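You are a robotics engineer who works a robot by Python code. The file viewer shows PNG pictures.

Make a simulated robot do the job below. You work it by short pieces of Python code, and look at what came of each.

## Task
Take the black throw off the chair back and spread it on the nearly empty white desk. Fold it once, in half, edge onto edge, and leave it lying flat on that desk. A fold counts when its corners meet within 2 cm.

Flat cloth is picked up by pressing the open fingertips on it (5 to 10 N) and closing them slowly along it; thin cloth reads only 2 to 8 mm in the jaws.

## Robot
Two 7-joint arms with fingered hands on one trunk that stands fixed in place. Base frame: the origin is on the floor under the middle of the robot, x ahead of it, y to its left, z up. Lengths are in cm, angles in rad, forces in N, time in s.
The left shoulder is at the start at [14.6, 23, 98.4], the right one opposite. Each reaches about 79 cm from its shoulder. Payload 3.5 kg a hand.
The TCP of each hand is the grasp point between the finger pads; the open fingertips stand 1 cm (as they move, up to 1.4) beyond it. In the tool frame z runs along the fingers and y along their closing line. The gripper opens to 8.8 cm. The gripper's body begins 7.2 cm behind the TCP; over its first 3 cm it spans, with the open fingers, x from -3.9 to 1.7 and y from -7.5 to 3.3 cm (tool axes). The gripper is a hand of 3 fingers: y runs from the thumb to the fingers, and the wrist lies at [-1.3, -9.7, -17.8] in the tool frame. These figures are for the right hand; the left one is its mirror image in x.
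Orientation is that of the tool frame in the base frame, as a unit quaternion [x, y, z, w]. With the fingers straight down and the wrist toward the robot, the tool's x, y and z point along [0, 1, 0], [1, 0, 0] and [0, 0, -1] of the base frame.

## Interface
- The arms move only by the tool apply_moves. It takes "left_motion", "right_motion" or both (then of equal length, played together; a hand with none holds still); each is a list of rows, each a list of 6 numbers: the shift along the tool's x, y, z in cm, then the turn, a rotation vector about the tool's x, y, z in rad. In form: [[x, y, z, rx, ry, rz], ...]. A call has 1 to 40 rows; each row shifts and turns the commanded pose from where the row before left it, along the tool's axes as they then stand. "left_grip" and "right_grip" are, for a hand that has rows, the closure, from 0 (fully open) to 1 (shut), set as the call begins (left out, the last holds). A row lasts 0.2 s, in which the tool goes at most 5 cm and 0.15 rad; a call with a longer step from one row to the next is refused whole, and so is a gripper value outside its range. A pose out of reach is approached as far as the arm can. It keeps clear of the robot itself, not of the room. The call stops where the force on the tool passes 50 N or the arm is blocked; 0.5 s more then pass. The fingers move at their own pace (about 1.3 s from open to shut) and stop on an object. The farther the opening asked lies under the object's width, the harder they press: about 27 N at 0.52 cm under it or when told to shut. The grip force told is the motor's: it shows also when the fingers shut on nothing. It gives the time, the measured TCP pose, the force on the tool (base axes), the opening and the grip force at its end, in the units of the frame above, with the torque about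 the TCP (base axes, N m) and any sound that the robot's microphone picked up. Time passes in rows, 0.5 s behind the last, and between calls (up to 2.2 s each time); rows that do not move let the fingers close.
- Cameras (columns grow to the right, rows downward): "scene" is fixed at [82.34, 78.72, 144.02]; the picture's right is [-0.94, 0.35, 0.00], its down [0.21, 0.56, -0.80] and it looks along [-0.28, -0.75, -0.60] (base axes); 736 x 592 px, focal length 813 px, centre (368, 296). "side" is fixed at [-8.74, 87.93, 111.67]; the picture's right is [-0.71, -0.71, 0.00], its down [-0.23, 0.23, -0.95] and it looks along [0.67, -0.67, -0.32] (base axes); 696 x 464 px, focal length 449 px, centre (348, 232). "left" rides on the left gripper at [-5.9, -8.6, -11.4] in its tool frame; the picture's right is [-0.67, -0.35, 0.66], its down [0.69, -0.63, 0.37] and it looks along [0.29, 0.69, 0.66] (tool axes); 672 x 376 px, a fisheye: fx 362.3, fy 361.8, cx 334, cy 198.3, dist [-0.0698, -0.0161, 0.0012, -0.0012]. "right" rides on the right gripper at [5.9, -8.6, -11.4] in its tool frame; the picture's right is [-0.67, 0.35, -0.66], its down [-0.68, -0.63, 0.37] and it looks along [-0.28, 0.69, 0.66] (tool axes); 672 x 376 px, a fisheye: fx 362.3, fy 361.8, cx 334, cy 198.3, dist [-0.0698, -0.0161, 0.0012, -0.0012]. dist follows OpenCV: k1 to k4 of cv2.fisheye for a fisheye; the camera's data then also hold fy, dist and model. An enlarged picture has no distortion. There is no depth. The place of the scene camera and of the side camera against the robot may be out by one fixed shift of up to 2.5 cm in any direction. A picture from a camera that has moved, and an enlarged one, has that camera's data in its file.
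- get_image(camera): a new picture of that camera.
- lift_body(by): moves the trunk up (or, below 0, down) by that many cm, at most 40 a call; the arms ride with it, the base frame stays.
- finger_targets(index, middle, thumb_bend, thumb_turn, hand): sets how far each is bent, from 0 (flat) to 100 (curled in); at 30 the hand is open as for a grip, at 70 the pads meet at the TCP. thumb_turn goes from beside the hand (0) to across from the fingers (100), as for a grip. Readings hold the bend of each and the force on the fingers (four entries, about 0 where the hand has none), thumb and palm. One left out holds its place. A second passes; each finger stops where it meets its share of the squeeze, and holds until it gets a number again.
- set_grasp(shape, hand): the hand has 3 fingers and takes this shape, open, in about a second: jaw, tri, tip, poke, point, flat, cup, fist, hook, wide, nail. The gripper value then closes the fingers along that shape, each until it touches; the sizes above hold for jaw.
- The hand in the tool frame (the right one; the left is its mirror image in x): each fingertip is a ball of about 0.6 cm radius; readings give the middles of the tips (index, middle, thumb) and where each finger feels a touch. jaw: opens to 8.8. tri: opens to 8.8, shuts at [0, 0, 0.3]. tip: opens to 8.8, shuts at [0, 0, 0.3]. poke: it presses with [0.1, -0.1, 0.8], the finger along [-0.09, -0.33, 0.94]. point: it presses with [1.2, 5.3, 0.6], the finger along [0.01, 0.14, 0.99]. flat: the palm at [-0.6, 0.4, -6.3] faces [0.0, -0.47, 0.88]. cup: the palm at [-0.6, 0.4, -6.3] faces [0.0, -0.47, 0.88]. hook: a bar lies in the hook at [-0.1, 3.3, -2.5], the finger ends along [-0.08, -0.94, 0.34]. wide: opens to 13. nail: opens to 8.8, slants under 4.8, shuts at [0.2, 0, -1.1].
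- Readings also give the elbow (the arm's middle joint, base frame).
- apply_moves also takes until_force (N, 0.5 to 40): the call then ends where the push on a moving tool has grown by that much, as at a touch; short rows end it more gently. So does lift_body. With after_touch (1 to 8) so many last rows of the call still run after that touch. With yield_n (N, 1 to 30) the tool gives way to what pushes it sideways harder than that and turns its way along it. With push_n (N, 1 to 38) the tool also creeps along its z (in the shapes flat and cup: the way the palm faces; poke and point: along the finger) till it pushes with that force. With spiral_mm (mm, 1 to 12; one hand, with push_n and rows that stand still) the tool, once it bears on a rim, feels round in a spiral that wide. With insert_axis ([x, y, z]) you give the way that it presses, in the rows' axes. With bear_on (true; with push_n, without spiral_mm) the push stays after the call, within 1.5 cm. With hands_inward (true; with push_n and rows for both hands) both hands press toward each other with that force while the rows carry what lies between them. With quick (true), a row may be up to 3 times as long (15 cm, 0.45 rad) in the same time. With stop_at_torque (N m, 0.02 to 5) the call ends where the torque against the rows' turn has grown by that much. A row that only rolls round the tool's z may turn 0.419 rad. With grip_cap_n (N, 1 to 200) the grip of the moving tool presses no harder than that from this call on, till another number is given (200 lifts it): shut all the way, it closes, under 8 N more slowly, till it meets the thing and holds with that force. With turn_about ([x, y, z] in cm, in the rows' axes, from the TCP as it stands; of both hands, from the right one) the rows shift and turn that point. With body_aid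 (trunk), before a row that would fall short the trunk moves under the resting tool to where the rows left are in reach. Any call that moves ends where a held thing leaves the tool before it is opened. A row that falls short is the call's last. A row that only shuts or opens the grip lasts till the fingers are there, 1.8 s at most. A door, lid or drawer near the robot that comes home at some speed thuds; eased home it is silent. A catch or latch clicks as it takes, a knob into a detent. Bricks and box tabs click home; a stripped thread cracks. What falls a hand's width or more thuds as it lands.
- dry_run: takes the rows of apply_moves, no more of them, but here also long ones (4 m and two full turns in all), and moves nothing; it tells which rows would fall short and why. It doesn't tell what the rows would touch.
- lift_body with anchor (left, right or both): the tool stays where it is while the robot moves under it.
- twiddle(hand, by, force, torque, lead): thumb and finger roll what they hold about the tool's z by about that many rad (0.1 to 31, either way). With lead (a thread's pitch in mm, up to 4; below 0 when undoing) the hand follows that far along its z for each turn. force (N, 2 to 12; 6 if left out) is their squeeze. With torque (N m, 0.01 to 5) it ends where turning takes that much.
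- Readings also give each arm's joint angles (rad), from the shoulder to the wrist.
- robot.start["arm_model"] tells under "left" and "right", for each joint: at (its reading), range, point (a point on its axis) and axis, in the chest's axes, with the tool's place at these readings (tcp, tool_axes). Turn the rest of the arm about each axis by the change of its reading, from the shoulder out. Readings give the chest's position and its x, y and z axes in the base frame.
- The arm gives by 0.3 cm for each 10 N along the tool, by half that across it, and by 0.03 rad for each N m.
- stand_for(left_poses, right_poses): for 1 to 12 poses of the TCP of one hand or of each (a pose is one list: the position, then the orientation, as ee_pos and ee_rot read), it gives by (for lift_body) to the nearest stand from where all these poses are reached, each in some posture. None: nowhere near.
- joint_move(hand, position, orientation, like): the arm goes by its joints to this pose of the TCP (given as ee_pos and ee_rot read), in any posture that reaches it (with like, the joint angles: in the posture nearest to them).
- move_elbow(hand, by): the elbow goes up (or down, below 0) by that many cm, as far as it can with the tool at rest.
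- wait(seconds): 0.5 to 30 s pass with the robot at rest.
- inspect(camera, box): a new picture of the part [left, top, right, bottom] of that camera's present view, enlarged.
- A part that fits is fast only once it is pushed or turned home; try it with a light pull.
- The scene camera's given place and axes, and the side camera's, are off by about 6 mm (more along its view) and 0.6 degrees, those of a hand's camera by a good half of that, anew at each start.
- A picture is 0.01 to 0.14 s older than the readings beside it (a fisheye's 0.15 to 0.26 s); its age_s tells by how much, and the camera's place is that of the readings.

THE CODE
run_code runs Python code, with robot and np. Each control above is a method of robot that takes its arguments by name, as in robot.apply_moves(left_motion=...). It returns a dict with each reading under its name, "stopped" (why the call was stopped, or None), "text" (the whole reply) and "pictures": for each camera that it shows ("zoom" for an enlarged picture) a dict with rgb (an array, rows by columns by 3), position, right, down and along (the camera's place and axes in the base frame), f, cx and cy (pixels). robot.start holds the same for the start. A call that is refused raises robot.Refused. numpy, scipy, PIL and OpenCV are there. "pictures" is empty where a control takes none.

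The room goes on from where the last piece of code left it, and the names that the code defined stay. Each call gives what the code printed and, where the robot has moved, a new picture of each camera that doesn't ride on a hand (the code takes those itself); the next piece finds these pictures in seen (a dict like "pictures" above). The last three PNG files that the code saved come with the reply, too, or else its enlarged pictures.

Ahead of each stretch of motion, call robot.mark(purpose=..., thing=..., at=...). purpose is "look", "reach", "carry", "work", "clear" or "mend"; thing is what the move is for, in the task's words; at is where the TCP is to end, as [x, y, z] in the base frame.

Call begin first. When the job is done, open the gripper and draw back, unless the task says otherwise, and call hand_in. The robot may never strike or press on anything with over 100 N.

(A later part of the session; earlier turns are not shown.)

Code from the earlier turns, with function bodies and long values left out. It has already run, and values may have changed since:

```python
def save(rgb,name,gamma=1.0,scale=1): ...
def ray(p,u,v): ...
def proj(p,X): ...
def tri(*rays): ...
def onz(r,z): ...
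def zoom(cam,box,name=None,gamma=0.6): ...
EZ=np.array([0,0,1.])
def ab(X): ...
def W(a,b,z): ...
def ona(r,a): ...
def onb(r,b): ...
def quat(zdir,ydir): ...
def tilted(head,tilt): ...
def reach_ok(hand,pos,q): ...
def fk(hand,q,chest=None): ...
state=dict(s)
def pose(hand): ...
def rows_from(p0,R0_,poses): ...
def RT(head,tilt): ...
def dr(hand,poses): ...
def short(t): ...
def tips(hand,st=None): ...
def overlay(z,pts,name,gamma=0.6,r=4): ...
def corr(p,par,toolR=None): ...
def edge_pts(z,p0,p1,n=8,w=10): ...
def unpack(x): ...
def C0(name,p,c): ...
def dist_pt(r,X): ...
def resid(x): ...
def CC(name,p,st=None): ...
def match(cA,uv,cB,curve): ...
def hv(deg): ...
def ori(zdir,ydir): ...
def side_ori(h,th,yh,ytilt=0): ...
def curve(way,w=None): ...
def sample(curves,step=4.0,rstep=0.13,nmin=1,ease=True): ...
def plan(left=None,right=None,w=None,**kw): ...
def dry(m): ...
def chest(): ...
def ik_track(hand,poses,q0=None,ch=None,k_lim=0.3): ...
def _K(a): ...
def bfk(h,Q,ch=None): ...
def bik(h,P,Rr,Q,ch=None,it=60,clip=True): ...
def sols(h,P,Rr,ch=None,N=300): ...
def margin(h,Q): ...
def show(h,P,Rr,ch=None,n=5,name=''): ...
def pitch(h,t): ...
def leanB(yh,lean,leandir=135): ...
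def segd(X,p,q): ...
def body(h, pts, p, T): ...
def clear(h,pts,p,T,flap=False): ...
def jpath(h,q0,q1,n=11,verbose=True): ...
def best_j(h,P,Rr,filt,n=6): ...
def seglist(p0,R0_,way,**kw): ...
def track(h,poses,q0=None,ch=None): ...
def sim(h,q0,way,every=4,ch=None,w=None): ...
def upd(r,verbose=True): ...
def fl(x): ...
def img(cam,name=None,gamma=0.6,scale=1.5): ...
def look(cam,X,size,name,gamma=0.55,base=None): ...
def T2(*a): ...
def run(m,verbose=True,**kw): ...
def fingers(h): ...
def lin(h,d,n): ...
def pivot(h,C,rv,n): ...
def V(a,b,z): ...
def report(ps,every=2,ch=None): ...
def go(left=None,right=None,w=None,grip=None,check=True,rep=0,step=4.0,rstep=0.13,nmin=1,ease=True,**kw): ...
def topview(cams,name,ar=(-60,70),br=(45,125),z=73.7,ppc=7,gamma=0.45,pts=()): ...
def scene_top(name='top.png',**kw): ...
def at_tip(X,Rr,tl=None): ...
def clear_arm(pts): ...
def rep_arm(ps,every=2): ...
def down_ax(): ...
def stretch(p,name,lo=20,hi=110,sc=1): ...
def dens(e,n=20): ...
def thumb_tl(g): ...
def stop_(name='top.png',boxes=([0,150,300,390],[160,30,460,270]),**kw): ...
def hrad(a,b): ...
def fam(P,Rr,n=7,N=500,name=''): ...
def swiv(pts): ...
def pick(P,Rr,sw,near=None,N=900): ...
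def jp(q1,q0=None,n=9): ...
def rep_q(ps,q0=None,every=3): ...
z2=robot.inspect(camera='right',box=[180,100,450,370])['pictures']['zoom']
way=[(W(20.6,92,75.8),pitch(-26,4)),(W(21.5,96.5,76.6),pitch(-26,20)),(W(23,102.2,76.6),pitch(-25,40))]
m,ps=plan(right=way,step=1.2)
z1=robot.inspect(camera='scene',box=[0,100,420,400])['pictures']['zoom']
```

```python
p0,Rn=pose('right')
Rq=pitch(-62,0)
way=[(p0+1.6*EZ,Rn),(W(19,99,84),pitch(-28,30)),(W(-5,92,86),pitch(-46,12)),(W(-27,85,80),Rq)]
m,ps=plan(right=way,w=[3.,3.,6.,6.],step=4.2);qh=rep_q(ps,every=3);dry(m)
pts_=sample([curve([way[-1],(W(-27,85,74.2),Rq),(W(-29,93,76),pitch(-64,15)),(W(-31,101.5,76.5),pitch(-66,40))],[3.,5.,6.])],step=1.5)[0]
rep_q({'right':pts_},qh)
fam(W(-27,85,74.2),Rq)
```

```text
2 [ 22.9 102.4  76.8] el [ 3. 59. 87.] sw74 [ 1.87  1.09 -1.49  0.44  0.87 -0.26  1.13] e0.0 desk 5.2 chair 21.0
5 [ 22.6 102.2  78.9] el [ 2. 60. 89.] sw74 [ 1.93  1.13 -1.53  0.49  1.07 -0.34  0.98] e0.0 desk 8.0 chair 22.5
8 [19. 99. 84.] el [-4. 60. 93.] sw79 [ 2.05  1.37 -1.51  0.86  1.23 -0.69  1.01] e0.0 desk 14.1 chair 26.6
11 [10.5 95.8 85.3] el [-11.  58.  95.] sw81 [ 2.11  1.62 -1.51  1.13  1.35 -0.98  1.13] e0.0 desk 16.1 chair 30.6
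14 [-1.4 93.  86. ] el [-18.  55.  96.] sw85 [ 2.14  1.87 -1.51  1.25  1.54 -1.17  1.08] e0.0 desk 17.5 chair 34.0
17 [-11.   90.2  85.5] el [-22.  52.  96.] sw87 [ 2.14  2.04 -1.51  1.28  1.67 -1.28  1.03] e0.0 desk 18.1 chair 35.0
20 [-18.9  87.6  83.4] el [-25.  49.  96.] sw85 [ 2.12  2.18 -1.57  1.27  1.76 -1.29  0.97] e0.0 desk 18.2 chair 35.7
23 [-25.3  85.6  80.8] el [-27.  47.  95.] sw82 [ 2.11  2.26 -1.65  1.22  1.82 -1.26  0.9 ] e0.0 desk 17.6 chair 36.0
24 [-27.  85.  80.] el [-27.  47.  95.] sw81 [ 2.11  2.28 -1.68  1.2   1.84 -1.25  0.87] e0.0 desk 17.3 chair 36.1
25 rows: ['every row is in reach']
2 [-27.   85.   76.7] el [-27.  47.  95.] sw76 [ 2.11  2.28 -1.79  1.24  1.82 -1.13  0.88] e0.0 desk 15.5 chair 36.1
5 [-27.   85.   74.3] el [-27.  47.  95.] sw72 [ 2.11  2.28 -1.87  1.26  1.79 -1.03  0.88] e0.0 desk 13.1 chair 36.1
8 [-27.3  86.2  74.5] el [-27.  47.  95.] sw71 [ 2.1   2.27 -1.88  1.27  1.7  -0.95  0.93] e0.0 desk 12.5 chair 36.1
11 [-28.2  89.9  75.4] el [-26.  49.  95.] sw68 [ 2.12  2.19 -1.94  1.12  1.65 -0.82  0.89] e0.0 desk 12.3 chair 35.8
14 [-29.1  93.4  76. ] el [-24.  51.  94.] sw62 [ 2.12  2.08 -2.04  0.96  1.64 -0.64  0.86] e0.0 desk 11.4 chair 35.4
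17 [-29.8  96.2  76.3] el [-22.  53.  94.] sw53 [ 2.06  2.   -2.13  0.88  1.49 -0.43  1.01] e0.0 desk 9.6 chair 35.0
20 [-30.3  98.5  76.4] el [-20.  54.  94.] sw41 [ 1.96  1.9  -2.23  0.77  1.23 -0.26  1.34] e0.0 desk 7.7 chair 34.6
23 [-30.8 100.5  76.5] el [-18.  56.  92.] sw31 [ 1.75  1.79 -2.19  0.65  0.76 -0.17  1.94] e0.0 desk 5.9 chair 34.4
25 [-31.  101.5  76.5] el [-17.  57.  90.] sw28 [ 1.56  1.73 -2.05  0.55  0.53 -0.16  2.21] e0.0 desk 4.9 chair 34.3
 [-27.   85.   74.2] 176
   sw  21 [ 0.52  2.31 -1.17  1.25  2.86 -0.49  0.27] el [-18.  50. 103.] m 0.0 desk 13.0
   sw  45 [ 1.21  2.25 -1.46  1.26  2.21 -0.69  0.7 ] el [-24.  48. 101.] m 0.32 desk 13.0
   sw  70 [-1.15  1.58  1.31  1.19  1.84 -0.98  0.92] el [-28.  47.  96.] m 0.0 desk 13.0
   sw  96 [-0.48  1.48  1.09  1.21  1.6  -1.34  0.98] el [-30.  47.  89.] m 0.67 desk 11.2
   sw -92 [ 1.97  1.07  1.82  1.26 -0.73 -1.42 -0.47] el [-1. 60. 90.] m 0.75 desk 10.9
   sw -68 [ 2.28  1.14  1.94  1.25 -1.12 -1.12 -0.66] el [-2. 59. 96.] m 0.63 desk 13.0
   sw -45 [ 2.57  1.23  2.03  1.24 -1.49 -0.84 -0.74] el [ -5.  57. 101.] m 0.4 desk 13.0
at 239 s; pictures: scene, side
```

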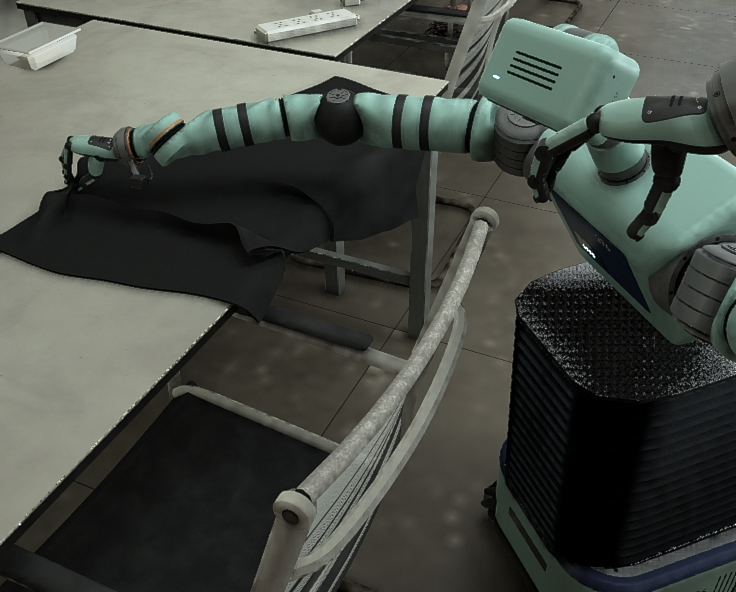

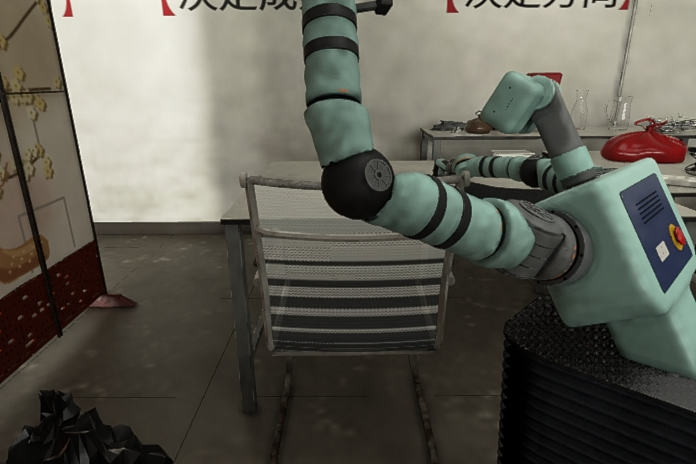

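```python
p0,Rn=pose('right')
robot.mark(purpose='clear',thing='black throw',at=fl(W(20,100,84)))
r=go(right=[(p0+1.8*EZ,Rn),(W(21,100.5,83.5),pitch(-27,33))],w=[4.,3.],step=2.6,ease=False,grip=0.4)
way=[(W(-5,92,86),pitch(-46,12)),(W(-27,85,81),Rq)]
robot.mark(purpose='reach',thing='black throw',at=fl(way[-1][0]))
r=go(right=way,step=4.5,grip=0.0)
cs=stop_()
z1=robot.inspect(camera='scene',box=[0,60,440,400])['pictures']['zoom'];stretch(z1,'a.png',5,70,1.4)
c1=img('right',scale=1.4)
```

```text
stopped: None t 241.2
left [ 58.3  10.6 112.4] F [-0.4, 0.0, 0.4] w 6.29 gf 0.0 q [ 2.49  1.71 -0.72  1.43  2.87 -2.22  0.78] elb [ 54.8 -14.7 100.3]
right [ 21.3 100.3  83.7] F [0.4, 0.9, 0.7] w 5.26 gf 0.0 q [ 2.05  1.3  -1.52  0.75  1.19 -0.59  0.98] elb [-1.9 59.6 92.8]
["right joints allow a turn about the tool's z of: [0.698, 0.0]"]
stopped: None t 244.8
left [ 58.2  10.6 112.6] F [-0.5, -0.4, 0.0] w 6.29 gf 0.0 q [ 2.47  1.72 -0.72  1.44  2.86 -2.2   0.76] elb [ 54.8 -14.9 100.4]
right [-27.4  84.6  81. ] F [0.3, -1.0, -1.0] w 8.6 gf 0.1 q [ 2.17  2.3  -1.66  1.21  1.82 -1.32  0.89] elb [-27.3  46.4  94.8]
["right joints allow a turn about the tool's z of: [1.396, -0.873]"]
at 245 s; pictures: scene, side, top.png, a.png, right.png
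```

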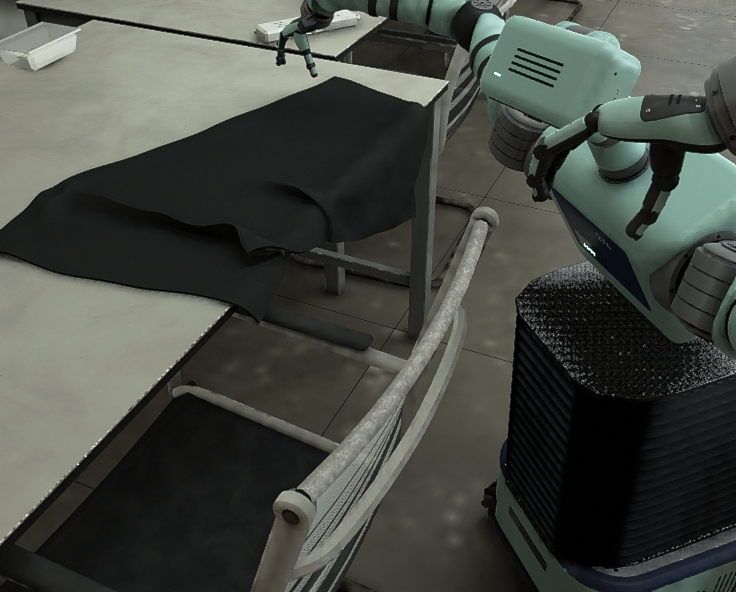

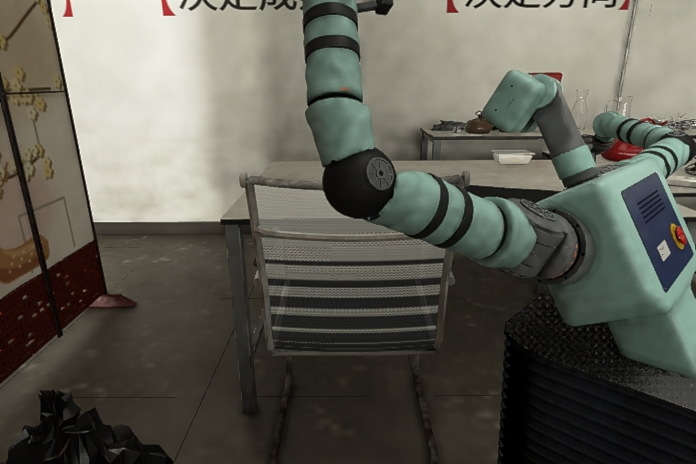

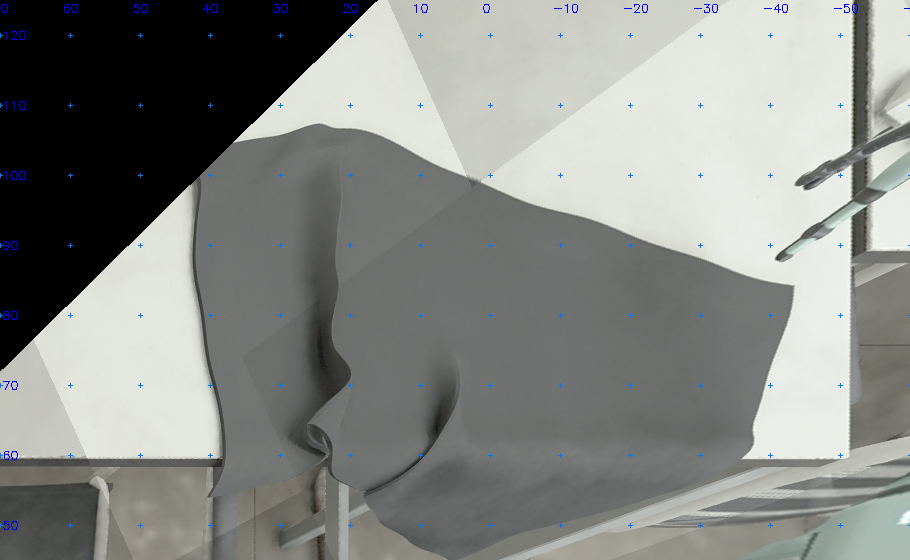

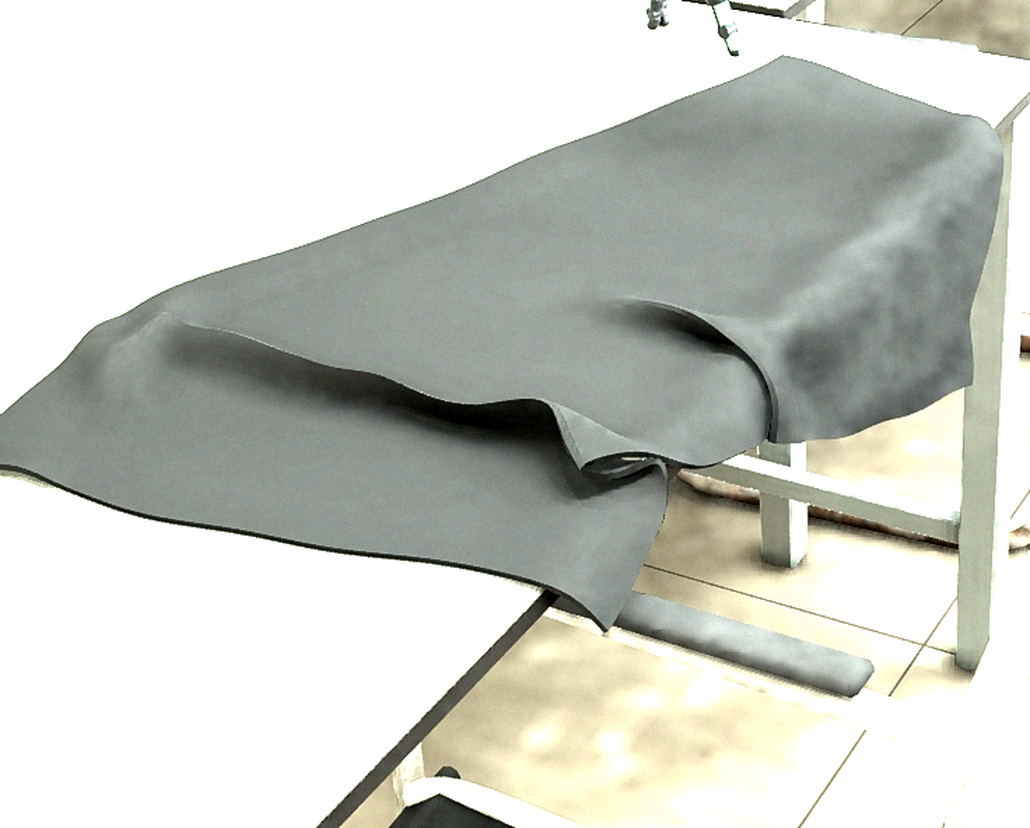

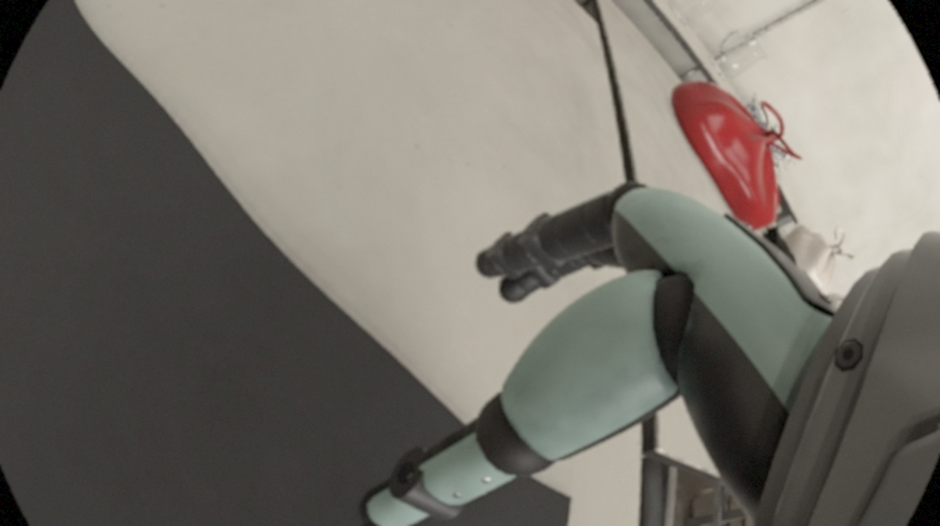

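```python
print([ab(onz(ray(c1,u/1.4,v/1.4),73.7)) for u,v in [(330,297),(400,358),(466,424),(570,497)]])
tg=(W(-32.6,83.2,75.0),pitch(-63,-0.5))
robot.mark(purpose='reach',thing='black throw',at=fl(W(-32.6,83.2,74.2)))
m,ps=plan(right=[(W(-31.5,83.5,77.5),tg[1]),tg],step=2);rep_q(ps,every=3)
r=go(right=[(W(-31.5,83.5,77.5),tg[1]),tg],step=2)
r=run({'right_motion':lin('right',[0,0,-1.3],4)},until_force=2.5);fingers('right')
z2=robot.inspect(camera='right',box=[150,80,450,376])['pictures']['zoom'];save(z2['rgb'],'b.png',0.5,1.2)
```

```text
[array([-25.2,  89.2,  73.7]), array([-29.3,  88.1,  73.7]), array([-33.7,  86.3,  73.7]), array([-42.4,  84.1,  73.7])]
2 [-31.3  83.6  77.8] el [-28.  45.  94.] sw82 [ 2.2   2.34 -1.8   1.17  1.83 -1.19  0.77] e0.0 desk 15.9 chair 36.4
4 [-32.6  83.2  75. ] el [-29.  45.  94.] sw79 [ 2.23  2.36 -1.91  1.17  1.83 -1.09  0.73] e0.0 desk 13.9 chair 36.5
stopped: None t 246.3
left [ 58.2  10.6 112.6] F [0.3, -0.7, 0.4] w 6.29 gf 0.0 q [ 2.47  1.72 -0.72  1.44  2.86 -2.2   0.76] elb [ 54.8 -14.9 100.4]
right [-32.2  83.4  74.9] F [1.0, 0.0, 0.4] w 8.6 gf 0.2 q [ 2.2   2.36 -1.9   1.17  1.85 -1.08  0.72] elb [-28.6  44.9  93.8]
["right joints allow a turn about the tool's z of: [1.396, -0.873]"]
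stopped: stopped in row 4 (right hand): the force on the tool changed by as much as was asked; the commanded pose now lies on the row's line, as far along as the tool got t 247.7
left [ 58.2  10.5 112.5] F [0.5, -0.7, -1.0] w 6.29 gf 0.1 q [ 2.49  1.71 -0.72  1.43  2.87 -2.22  0.78] elb [ 54.9 -14.7 100.5]
right [-32.3  83.3  74.1] F [-0.6, 0.0, 2.8] w 8.54 gf 0.1 q [ 2.22  2.36 -1.92  1.17  1.84 -1.06  0.72] elb [-28.6  44.7  93.4]
["right joints allow a turn about the tool's z of: [1.571, -0.873]", "stopped in row 4 (right hand): the force on the tool changed by as much as was asked; the commanded pose now lies on the row's line, as far along as the tool got"]
right tips [array([-33.4,  88.2,  73.9]), array([-34.8,  87.8,  73.7]), array([-30.8,  78.6,  74.1])] ff [0.0, 0.4, 0.0, 0.0, 0.1, 0.0] bend [31.0, 30.0, 9.0, 98.0]
at 248 s; pictures: scene, side, b.png
```

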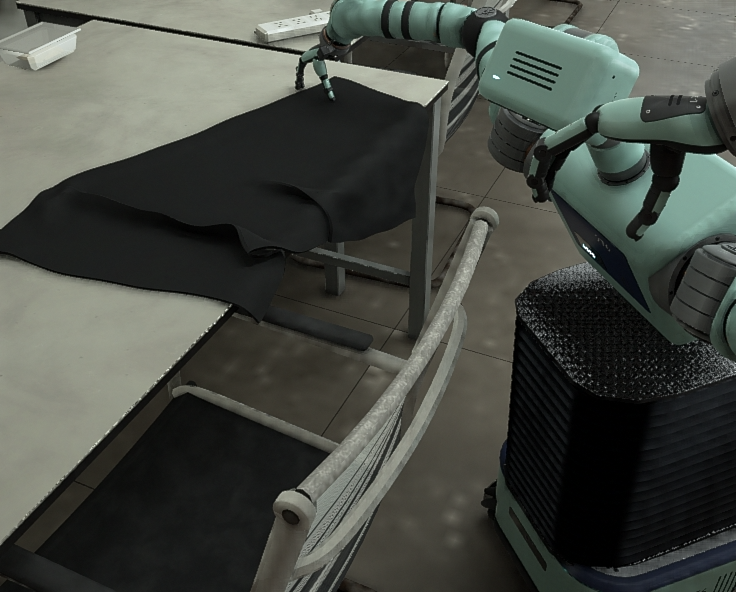

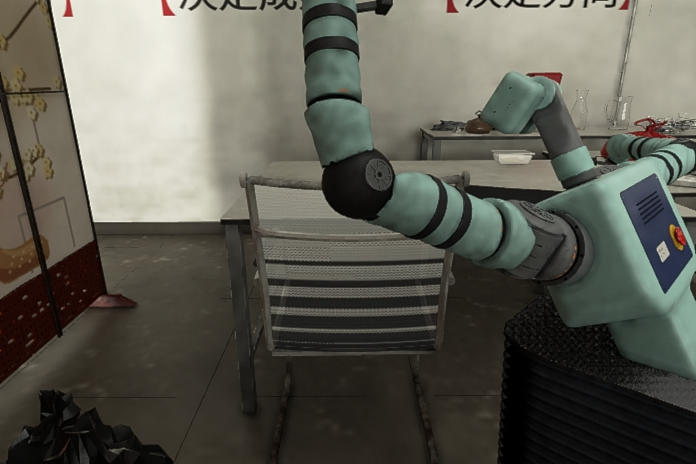

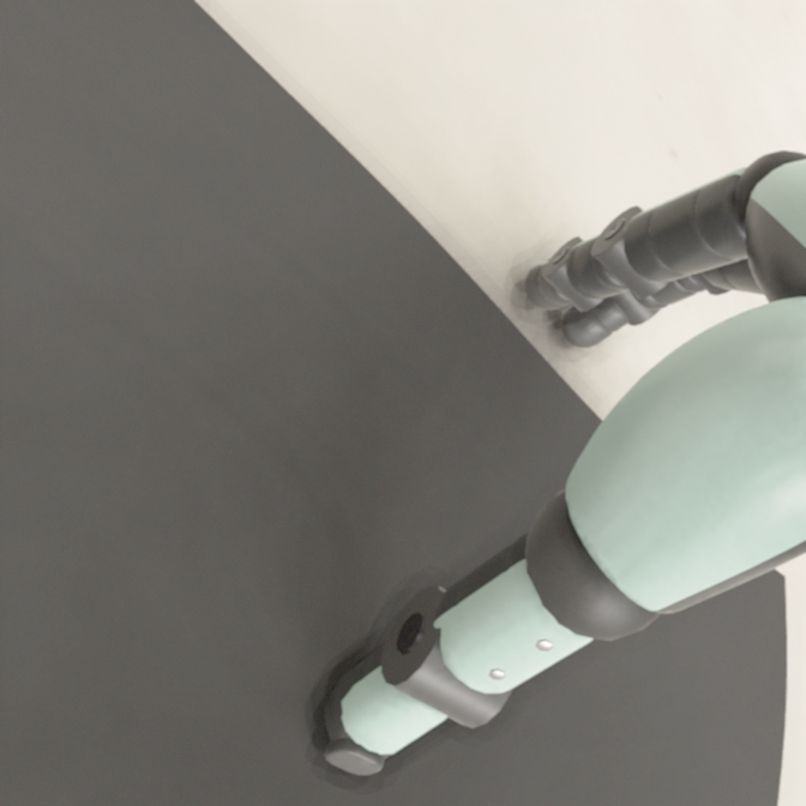

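```python
r=run({'right_motion':[[0]*6]*14},push_n=5,right_grip=1.0);fingers('right')
z2=robot.inspect(camera='right',box=[180,100,450,370])['pictures']['zoom'];stretch(z2,'b.png',5,110,1.2)
z1=robot.inspect(camera='scene',box=[270,45,370,125])['pictures']['zoom'];stretch(z1,'a.png',5,90,1.2)
```

```text
stopped: None t 251.6
left [ 58.3  10.6 112.4] F [0.2, 0.5, -0.4] w 6.29 gf 0.1 q [ 2.49  1.71 -0.72  1.43  2.87 -2.22  0.78] elb [ 54.9 -14.7 100.5]
right [-32.2  83.1  74.2] F [-2.4, 1.8, 7.3] w 0.57 gf 27.1 q [ 2.22  2.36 -1.92  1.17  1.85 -1.08  0.71] elb [-28.9  44.9  93.5]
["right joints allow a turn about the tool's z of: [1.571, -0.873]"]
right tips [array([-31.5,  82.4,  74.4]), array([-32.8,  82.1,  74.4]), array([-31.5,  80.6,  74. ])] ff [0.0, 0.0, 0.0, 0.0, 0.1, 0.1] bend [75.0, 75.0, 55.0, 100.0]
at 253 s; pictures: scene, side, b.png, a.png
```

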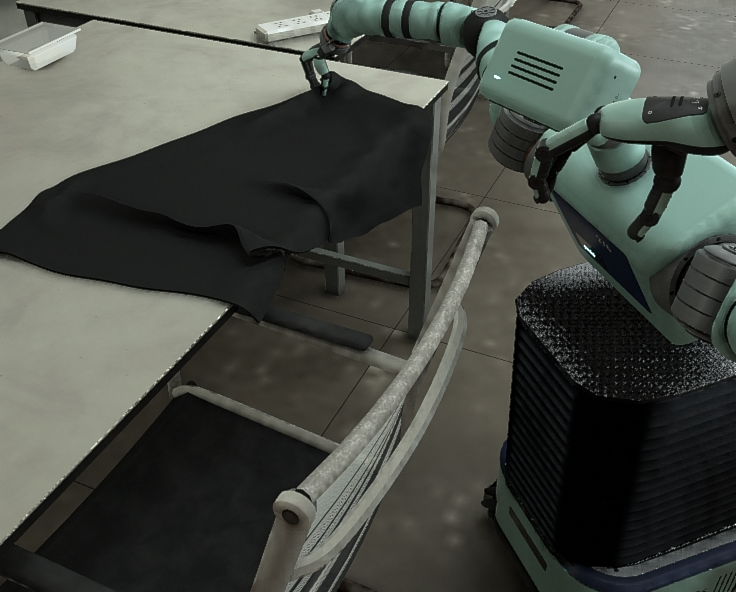

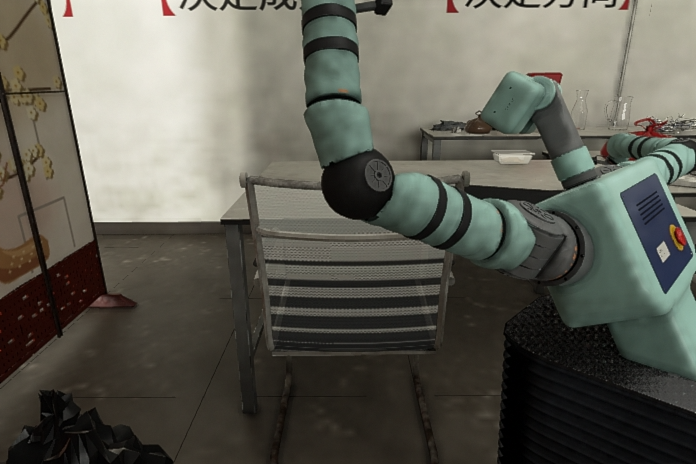

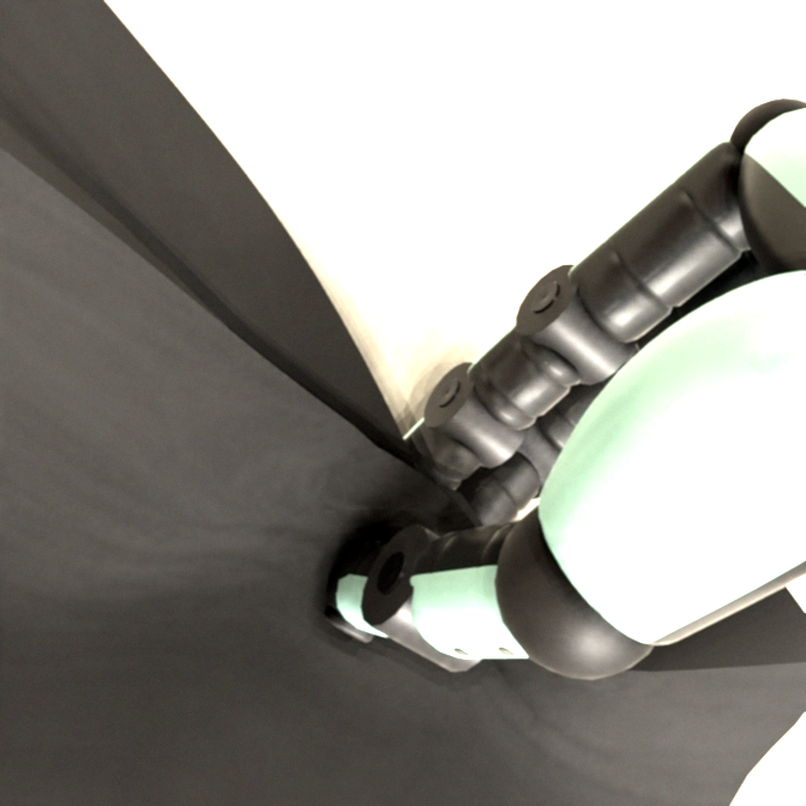

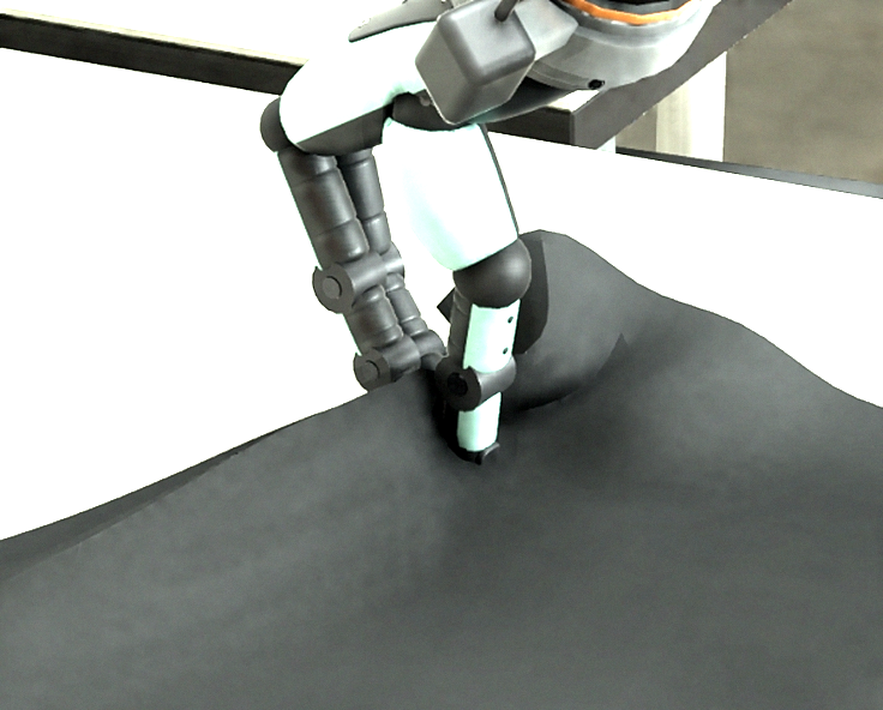

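```python
way=[(W(-32.8,84.2,75.8),pitch(-63,3)),(W(-35.7,91.5,76.7),pitch(-67,20)),(W(-37.2,98.6,76.9),pitch(-71,41))]
robot.mark(purpose='work',thing='black throw',at=fl(way[-1][0]))
m,ps=plan(right=way,step=1.2);rep_q(ps,every=4)
r=go(right=way,step=1.2);fingers('right')
cs=stop_()
z1=robot.inspect(camera='scene',box=[0,40,440,380])['pictures']['zoom'];stretch(z1,'a.png',5,70,1.4)
```

```text
3 [-33.2  85.1  76.1] el [-28.  45.  94.] sw77 [ 2.21  2.34 -1.91  1.14  1.75 -0.97  0.73] e0.0 desk 13.8 chair 36.4
7 [-34.8  89.   76.6] el [-27.  47.  93.] sw73 [ 2.25  2.26 -2.02  1.02  1.64 -0.75  0.73] e0.0 desk 12.4 chair 36.1
11 [-36.1  92.8  76.8] el [-25.  50.  94.] sw61 [ 2.25  2.15 -2.22  0.88  1.52 -0.47  0.85] e0.0 desk 10.2 chair 35.6
15 [-36.8  96.   76.9] el [-22.  53.  94.] sw39 [ 2.19  1.97 -2.52  0.74  1.16 -0.19  1.41] e0.0 desk 7.6 chair 34.9
19 [-37.2  98.2  76.9] el [-19.  55.  92.] sw19 [ 1.67  1.82 -2.32  0.62  0.28 -0.16  2.6 ] e0.0 desk 5.4 chair 34.7
20 [-37.2  98.6  76.9] el [-19.  56.  91.] sw18 [ 1.59  1.8  -2.27  0.59  0.23 -0.17  2.7 ] e0.0 desk 5.0 chair 34.7
stopped: None t 258.4
left [ 58.3  10.7 112.4] F [0.4, 0.2, -0.9] w 6.29 gf 0.2 q [ 2.49  1.71 -0.72  1.43  2.87 -2.22  0.77] elb [ 54.9 -14.6 100.1]
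right [-37.3  98.8  76.6] F [-0.1, 0.5, 0.3] w 0.0 gf 27.2 q [ 1.61  1.81 -2.27  0.61  0.18 -0.18  2.73] elb [-18.9  55.2  91.2]
["right joints allow a turn about the tool's z of: [0.0, 0.0]"]
right tips [array([-36.6,  98.5,  76.1]), array([-37.8,  98. ,  76.1]), array([-36.5,  97.5,  75. ])] ff [0.0, 0.1, 0.0, 0.1, 0.1, 0.1] bend [74.0, 74.0, 58.0, 100.0]
at 258 s; pictures: scene, side, top.png, a.png
```

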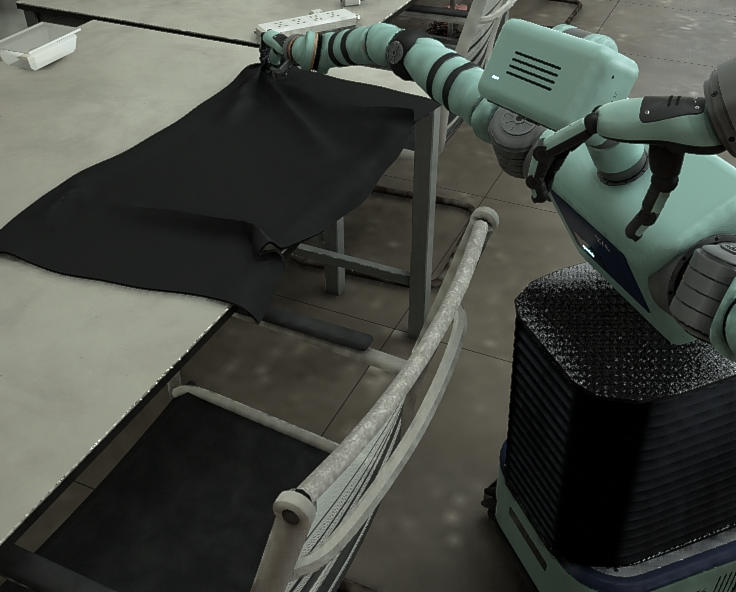

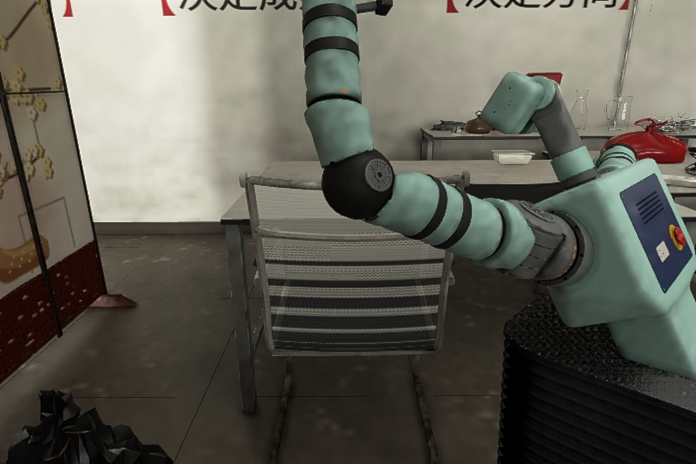

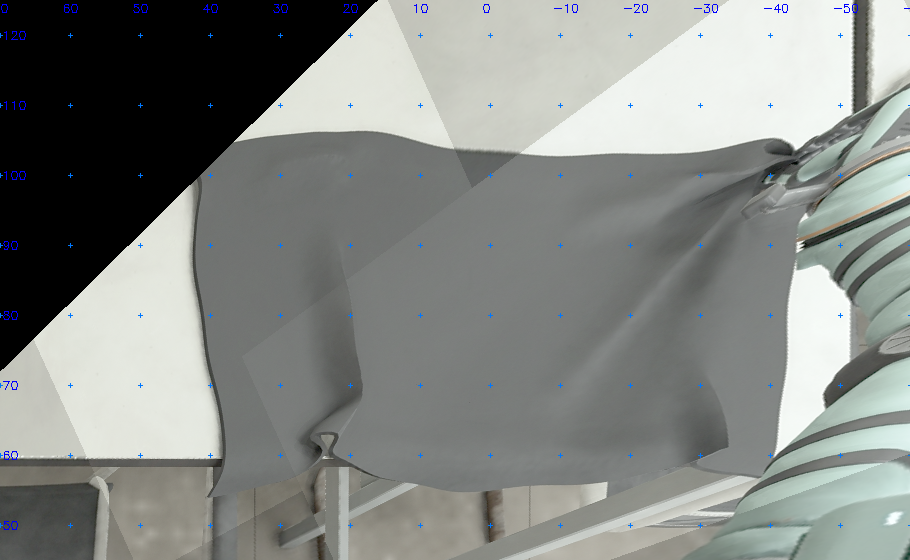

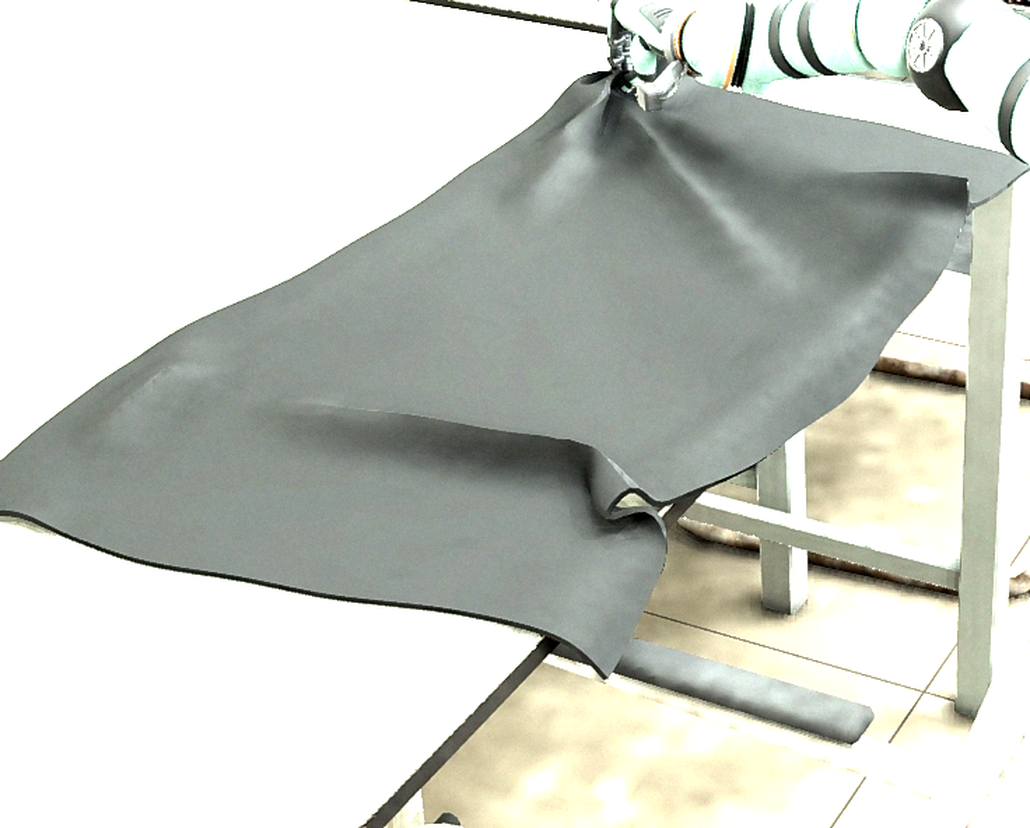

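```python
p0,Rn=pose('right')
way=[(p0+1.8*EZ,Rn),(W(-36.3,96,84),pitch(-71,30))]
robot.mark(purpose='clear',thing='black throw',at=fl(way[-1][0]))
m,ps=plan(right=way,w=[4.,3.5],step=2.6,ease=False);qh=rep_q(ps,every=2)
r=go(right=way,w=[4.,3.5],step=2.6,ease=False,grip=0.4)
cs=stop_()
z1=robot.inspect(camera='scene',box=[220,30,460,200])['pictures']['zoom'];stretch(z1,'a.png',5,80,1.4)
```

```text
1 [-37.3  98.8  77.2] el [-19.  56.  91.] sw18 [ 1.64  1.81 -2.31  0.59  0.22 -0.17  2.69] e0.0 desk 5.2 chair 34.7
3 [-37.3  98.7  78.6] el [-19.  56.  92.] sw19 [ 1.83  1.82 -2.47  0.57  0.41 -0.12  2.46] e0.0 desk 6.9 chair 34.5
5 [-36.7  97.2  81.8] el [-21.  53.  94.] sw52 [ 2.33  1.97 -2.41  0.62  1.49 -0.34  0.95] e0.0 desk 12.3 chair 34.8
6 [-36.3  96.   84. ] el [-23.  52.  94.] sw75 [ 2.5   2.06 -2.19  0.68  1.4  -0.59  0.81] e0.0 desk 14.8 chair 35.1
stopped: None t 260.3
left [ 58.4  10.6 112.3] F [-0.4, 0.4, -0.2] w 6.29 gf 0.0 q [ 2.46  1.71 -0.69  1.44  2.86 -2.22  0.77] elb [ 54.8 -14.5 100.3]
right [-36.3  96.1  84.3] F [0.0, 0.8, 0.8] w 5.29 gf 0.0 q [ 2.19  2.05 -2.01  0.69  1.52 -0.54  0.79] elb [-22.5  51.9  94.2]
["right joints allow a turn about the tool's z of: [0.698, 0.0]"]
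at 260 s; pictures: scene, side, top.png, a.png
```

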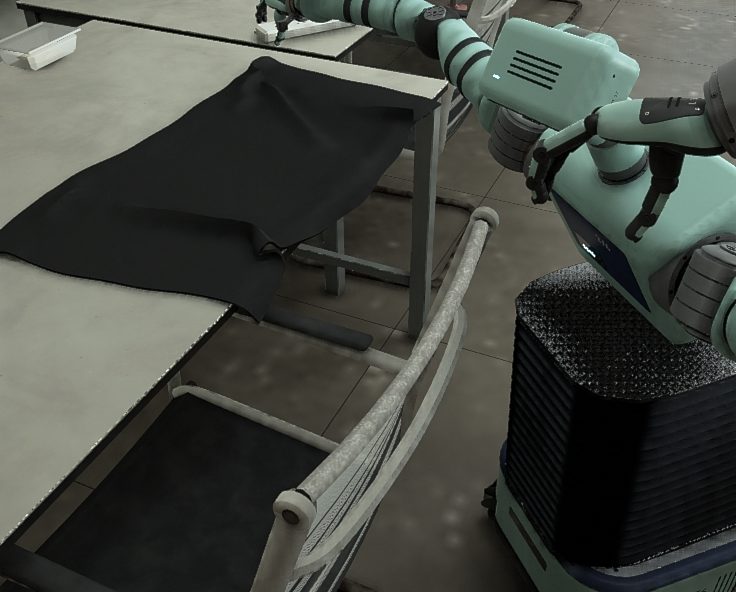

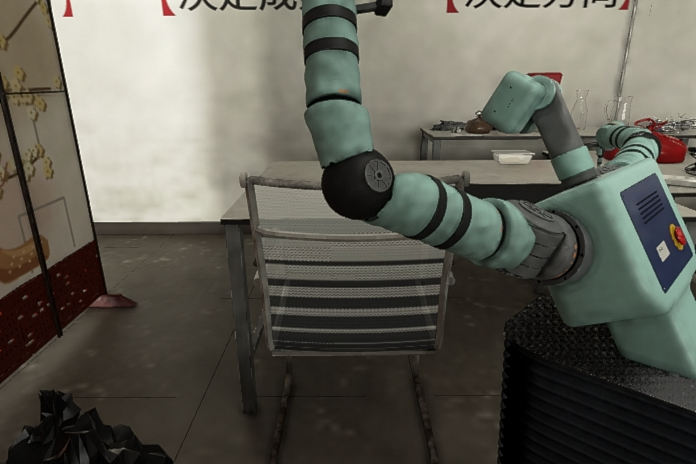

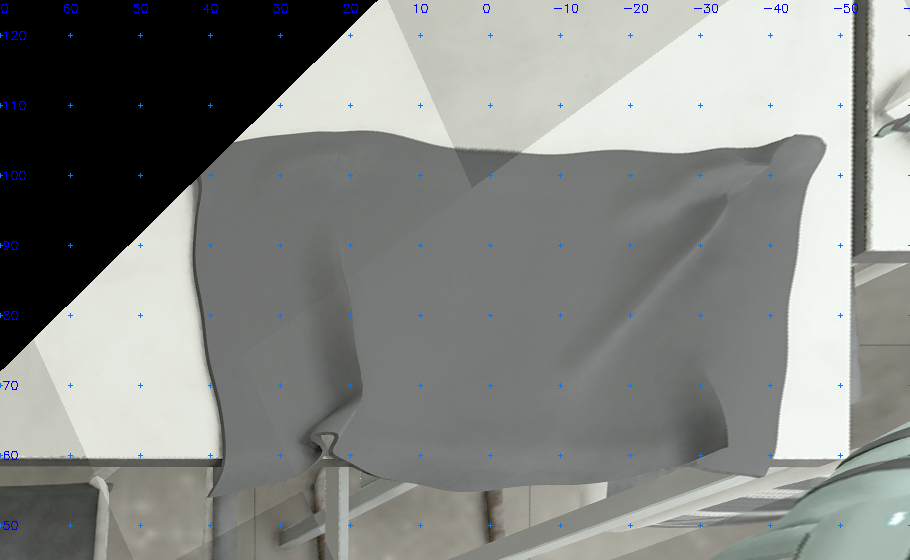

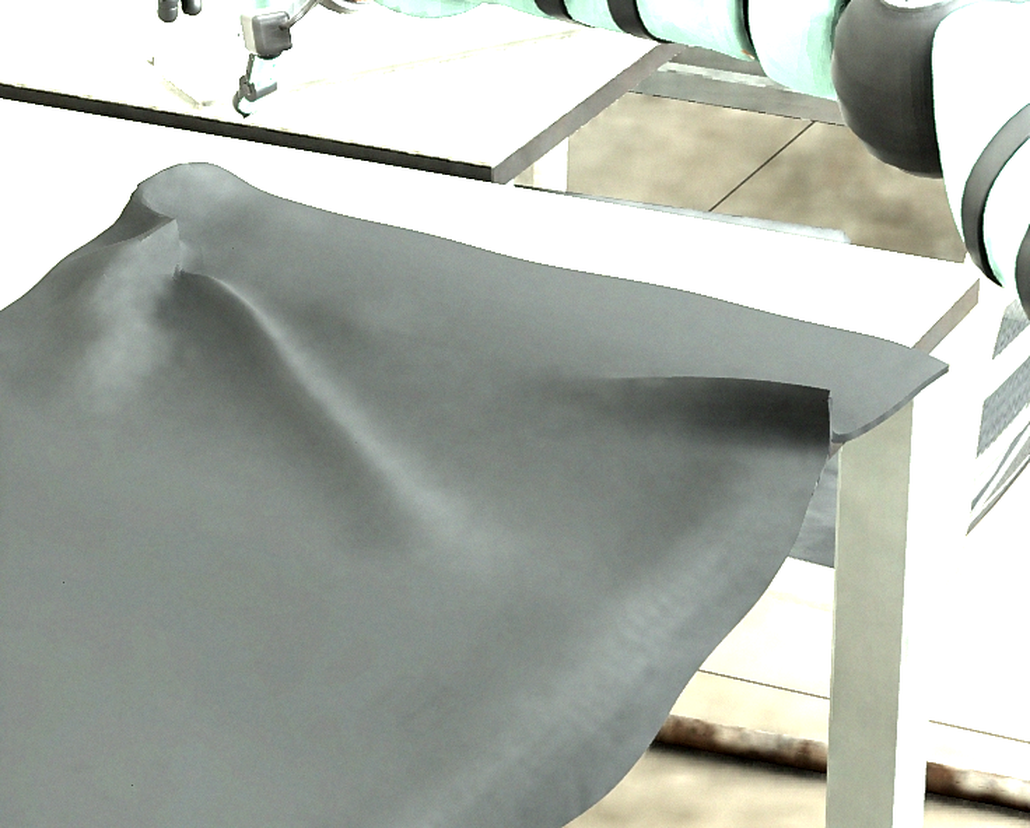

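```python
z2=robot.inspect(camera='right',box=[120,200,460,376])['pictures']['zoom'];stretch(z2,'b.png',5,110,1.3)
S=CC('scene',z1);print('C',[ab(onz(ray(S,948/1.4,366/1.4),z)) for z in (73.4,73.8,74.2)])
for nm,P,Rr in [('C',W(-38.5,58.5,74.5),pitch(-45,35)),('C',W(-38.5,58.5,74.5),pitch(-70,30)),('back',W(-46,46,75),pitch(-60,25)),('back',W(-46,46,75),pitch(-90,15))]:
    fam(P,Rr,name=nm)
```

```text
C [array([-39.5,  57.2,  73.4]), array([-38.7,  56.9,  73.8]), array([-37.8,  56.6,  74.2])]
C [-38.5  58.5  74.5] 160
   sw  76 [-1.12  0.39  1.08  2.02  2.86 -0.15 -1.25] el [-33.  14.  91.] m 0.0 desk 16.7
   sw  98 [-0.82  0.26  1.31  2.03  1.9  -0.49 -0.28] el [-32.  13.  82.] m 0.33 desk 16.7
   sw -69 [-1.15  2.22 -1.05  2.02  0.61 -2.81 -0.93] el [-17.  55.  93.] m 0.0 desk 13.7
   sw -44 [ 0.16  2.22 -2.09  2.02 -0.24 -2.21 -1.66] el [-20.  51. 101.] m 0.34 desk 16.7
C [-38.5  58.5  74.5] 166
   sw  74 [-1.15  0.44  1.12  2.27  0.48 -0.66  1.62] el [-34.  15.  93.] m 0.0 desk 15.7
   sw  94 [-0.87  0.32  1.27  2.28  0.82 -0.83  1.17] el [-33.  14.  84.] m 0.24 desk 15.8
   sw -94 [ 1.57  1.22  2.18  2.22  0.59 -2.38 -0.74] el [-9. 59. 84.] m 0.29 desk 4.7
   sw -70 [ 2.15  1.41  1.92  2.2   0.18 -2.1  -1.29] el [-10.  58.  94.] m 0.31 desk 13.4
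   sw -45 [ 2.97  1.45  1.43  2.19 -0.12 -1.77 -1.79] el [-14.  54. 104.] m 0.0 desk 15.8
back [-46.  46.  75.] 104
   sw  84 [-1.15  0.07  1.19  2.    2.18 -0.48 -0.4 ] el [-28.   6.  90.] m 0.0 desk 27.6
   sw  96 [-1.    0.02  1.35  2.    2.01 -0.67 -0.21] el [-28.   6.  86.] m 0.15 desk 27.7
   sw -71 [ 1.36  1.94  2.57  1.89  0.08 -2.56 -1.17] el [-24.  50.  95.] m 0.0 desk 18.2
back [-46.  46.  75.] 166
   sw  83 [-1.15  0.15  1.29  2.21  1.23 -0.96  1.16] el [-29.   8.  91.] m 0.0 desk 24.2
   sw  95 [-0.98  0.11  1.43  2.21  1.3  -1.14  1.08] el [-29.   8.  86.] m 0.17 desk 24.2
   sw -94 [ 1.29  1.5   2.32  2.13  0.08 -2.2  -0.79] el [-18.  56.  86.] m 0.25 desk 7.6
   sw -70 [-0.85  2.22 -1.54  2.21 -0.29 -1.78 -1.26] el [-17.  55.  96.] m 0.3 desk 17.8
   sw -44 [ 0.21  2.38 -2.33  2.18 -0.66 -1.34 -1.68] el [-17.  49. 106.] m 0.18 desk 23.9
at 260 s; pictures: b.png
```

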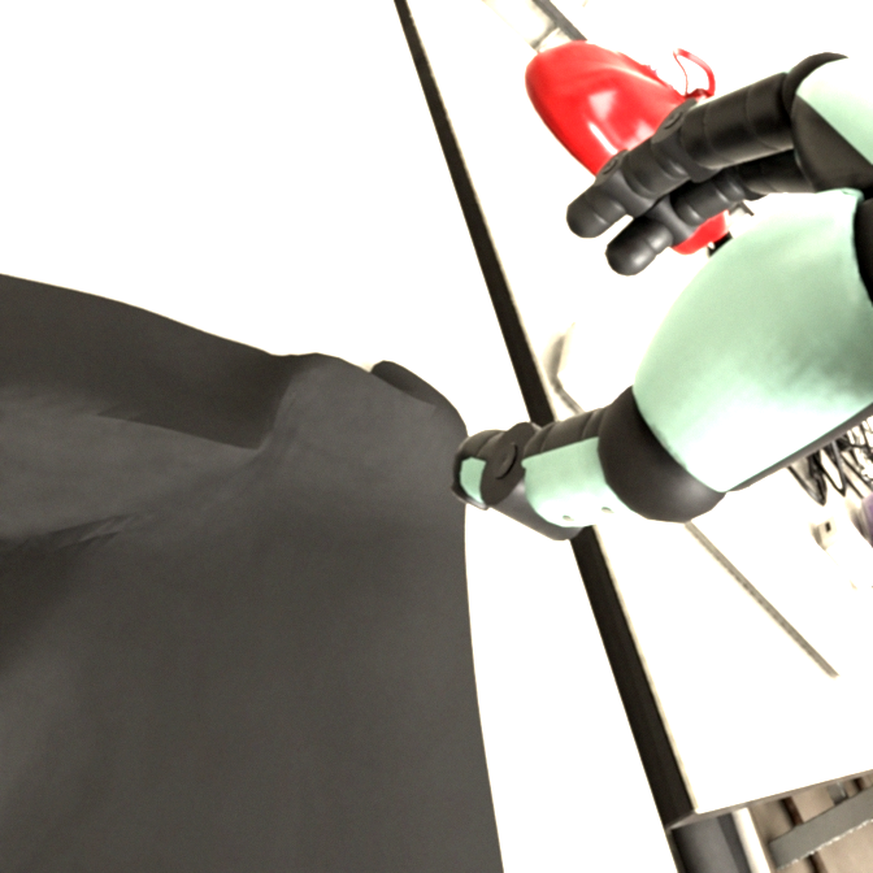

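```python
RC=pitch(-62,32)
tl=np.array([0,-3.78,0.31])
pre=at_tip(W(-37.5,52.5,76),RC,tl)
fam(*pre)
qc=pick(*pre,92,near=[-0.87,0.32,1.27,2.2,1.0,-0.8,1.0]);print(qc.round(2))
def jp(q1,q0=None,n=11):
    q0=np.array(state['right_joint angles'] if q0 is None else q0)
    Q=np.linspace(q0,q1,n);p,T,pts,_=bfk('right',Q);dev=segd(p,p[0],p[-1])
    for i in range(n): print('  ',ab(p[i]),'dev',dev[i].round(1),'wr',ab(pts[i,5]).round(0),'el',ab(pts[i,3]).round(0),'sw%.0f'%swiv(pts[i]),'desk',clear_arm(pts[i]),'chair',clear('right',pts[i],p[i],T[i])['chair'])
jp(qc)
```

```text
[-38.4  55.4  78.3] 142
   sw  82 [-1.15  0.25  1.23  2.27  0.89 -0.41  1.  ] el [-31.  10.  92.] m 0.0 desk 20.9
   sw  95 [-0.96  0.19  1.37  2.27  1.17 -0.62  0.73] el [-31.  10.  86.] m 0.19 desk 21.0
   sw -85 [ 1.78  1.47  2.02  2.19  0.76 -2.86 -0.59] el [-14.  58.  90.] m 0.0 desk 11.6
   sw -68 [ 2.36  1.54  1.64  2.18  0.24 -2.46 -1.16] el [-14.  56.  97.] m 0.34 desk 17.4
   sw -42 [ 0.09  2.44 -2.1   2.26 -0.35 -1.92 -1.73] el [-15.  50. 106.] m 0.12 desk 21.0
[-1.02  0.21  1.33  2.27  1.11 -0.55  0.79]
   [-36.7  95.7  84.5] dev 0.0 wr [-30.  80.  95.] el [-23.  52.  94.] sw68 desk 15.6 chair 35.3
   [-18.4 100.4  81.2] dev 19.2 wr [-17.  84.  93.] el [-18.  55.  94.] sw65 desk 13.7 chair 34.4
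   [-1.7 98.3 70.8] dev 37.7 wr [-5. 84. 85.] el [-15.  58.  90.] sw67 desk 5.7 chair 31.4
   [10.1 90.2 58.9] dev 53.2 wr [ 3. 80. 75.] el [-13.  58.  84.] sw73 desk -4.2 chair 18.7
   [16.2 79.9 50.2] dev 62.3 wr [ 6. 74. 66.] el [-14.  56.  77.] sw85 desk -5.0 chair 13.2
   [16.9 71.6 46.1] dev 64.6 wr [ 4. 68. 61.] el [-18.  52.  71.] sw97 desk -5.0 chair 10.2
   [12.1 67.8 45.6] dev 60.7 wr [-2. 63. 59.] el [-23.  45.  68.] sw106 desk -5.0 chair 15.6
   [ 1.6 66.9 47.3] dev 51.2 wr [-12.  59.  60.] el [-28.  36.  68.] sw108 desk -4.1 chair 26.9
   [-13.5  65.7  52.3] dev 36.7 wr [-23.  53.  65.] el [-32.  27.  71.] sw103 desk 1.6 chair 39.5
   [-28.8  61.7  62.6] dev 18.9 wr [-32.  46.  75.] el [-34.  17.  78.] sw96 desk 9.0 chair 40.0
   [-38.4  55.4  78.3] dev 0.0 wr [-34.  38.  88.] el [-31.  10.  88.] sw91 desk 21.0 chair 39.0
at 260 s; pictures: none, as the robot has not moved
```

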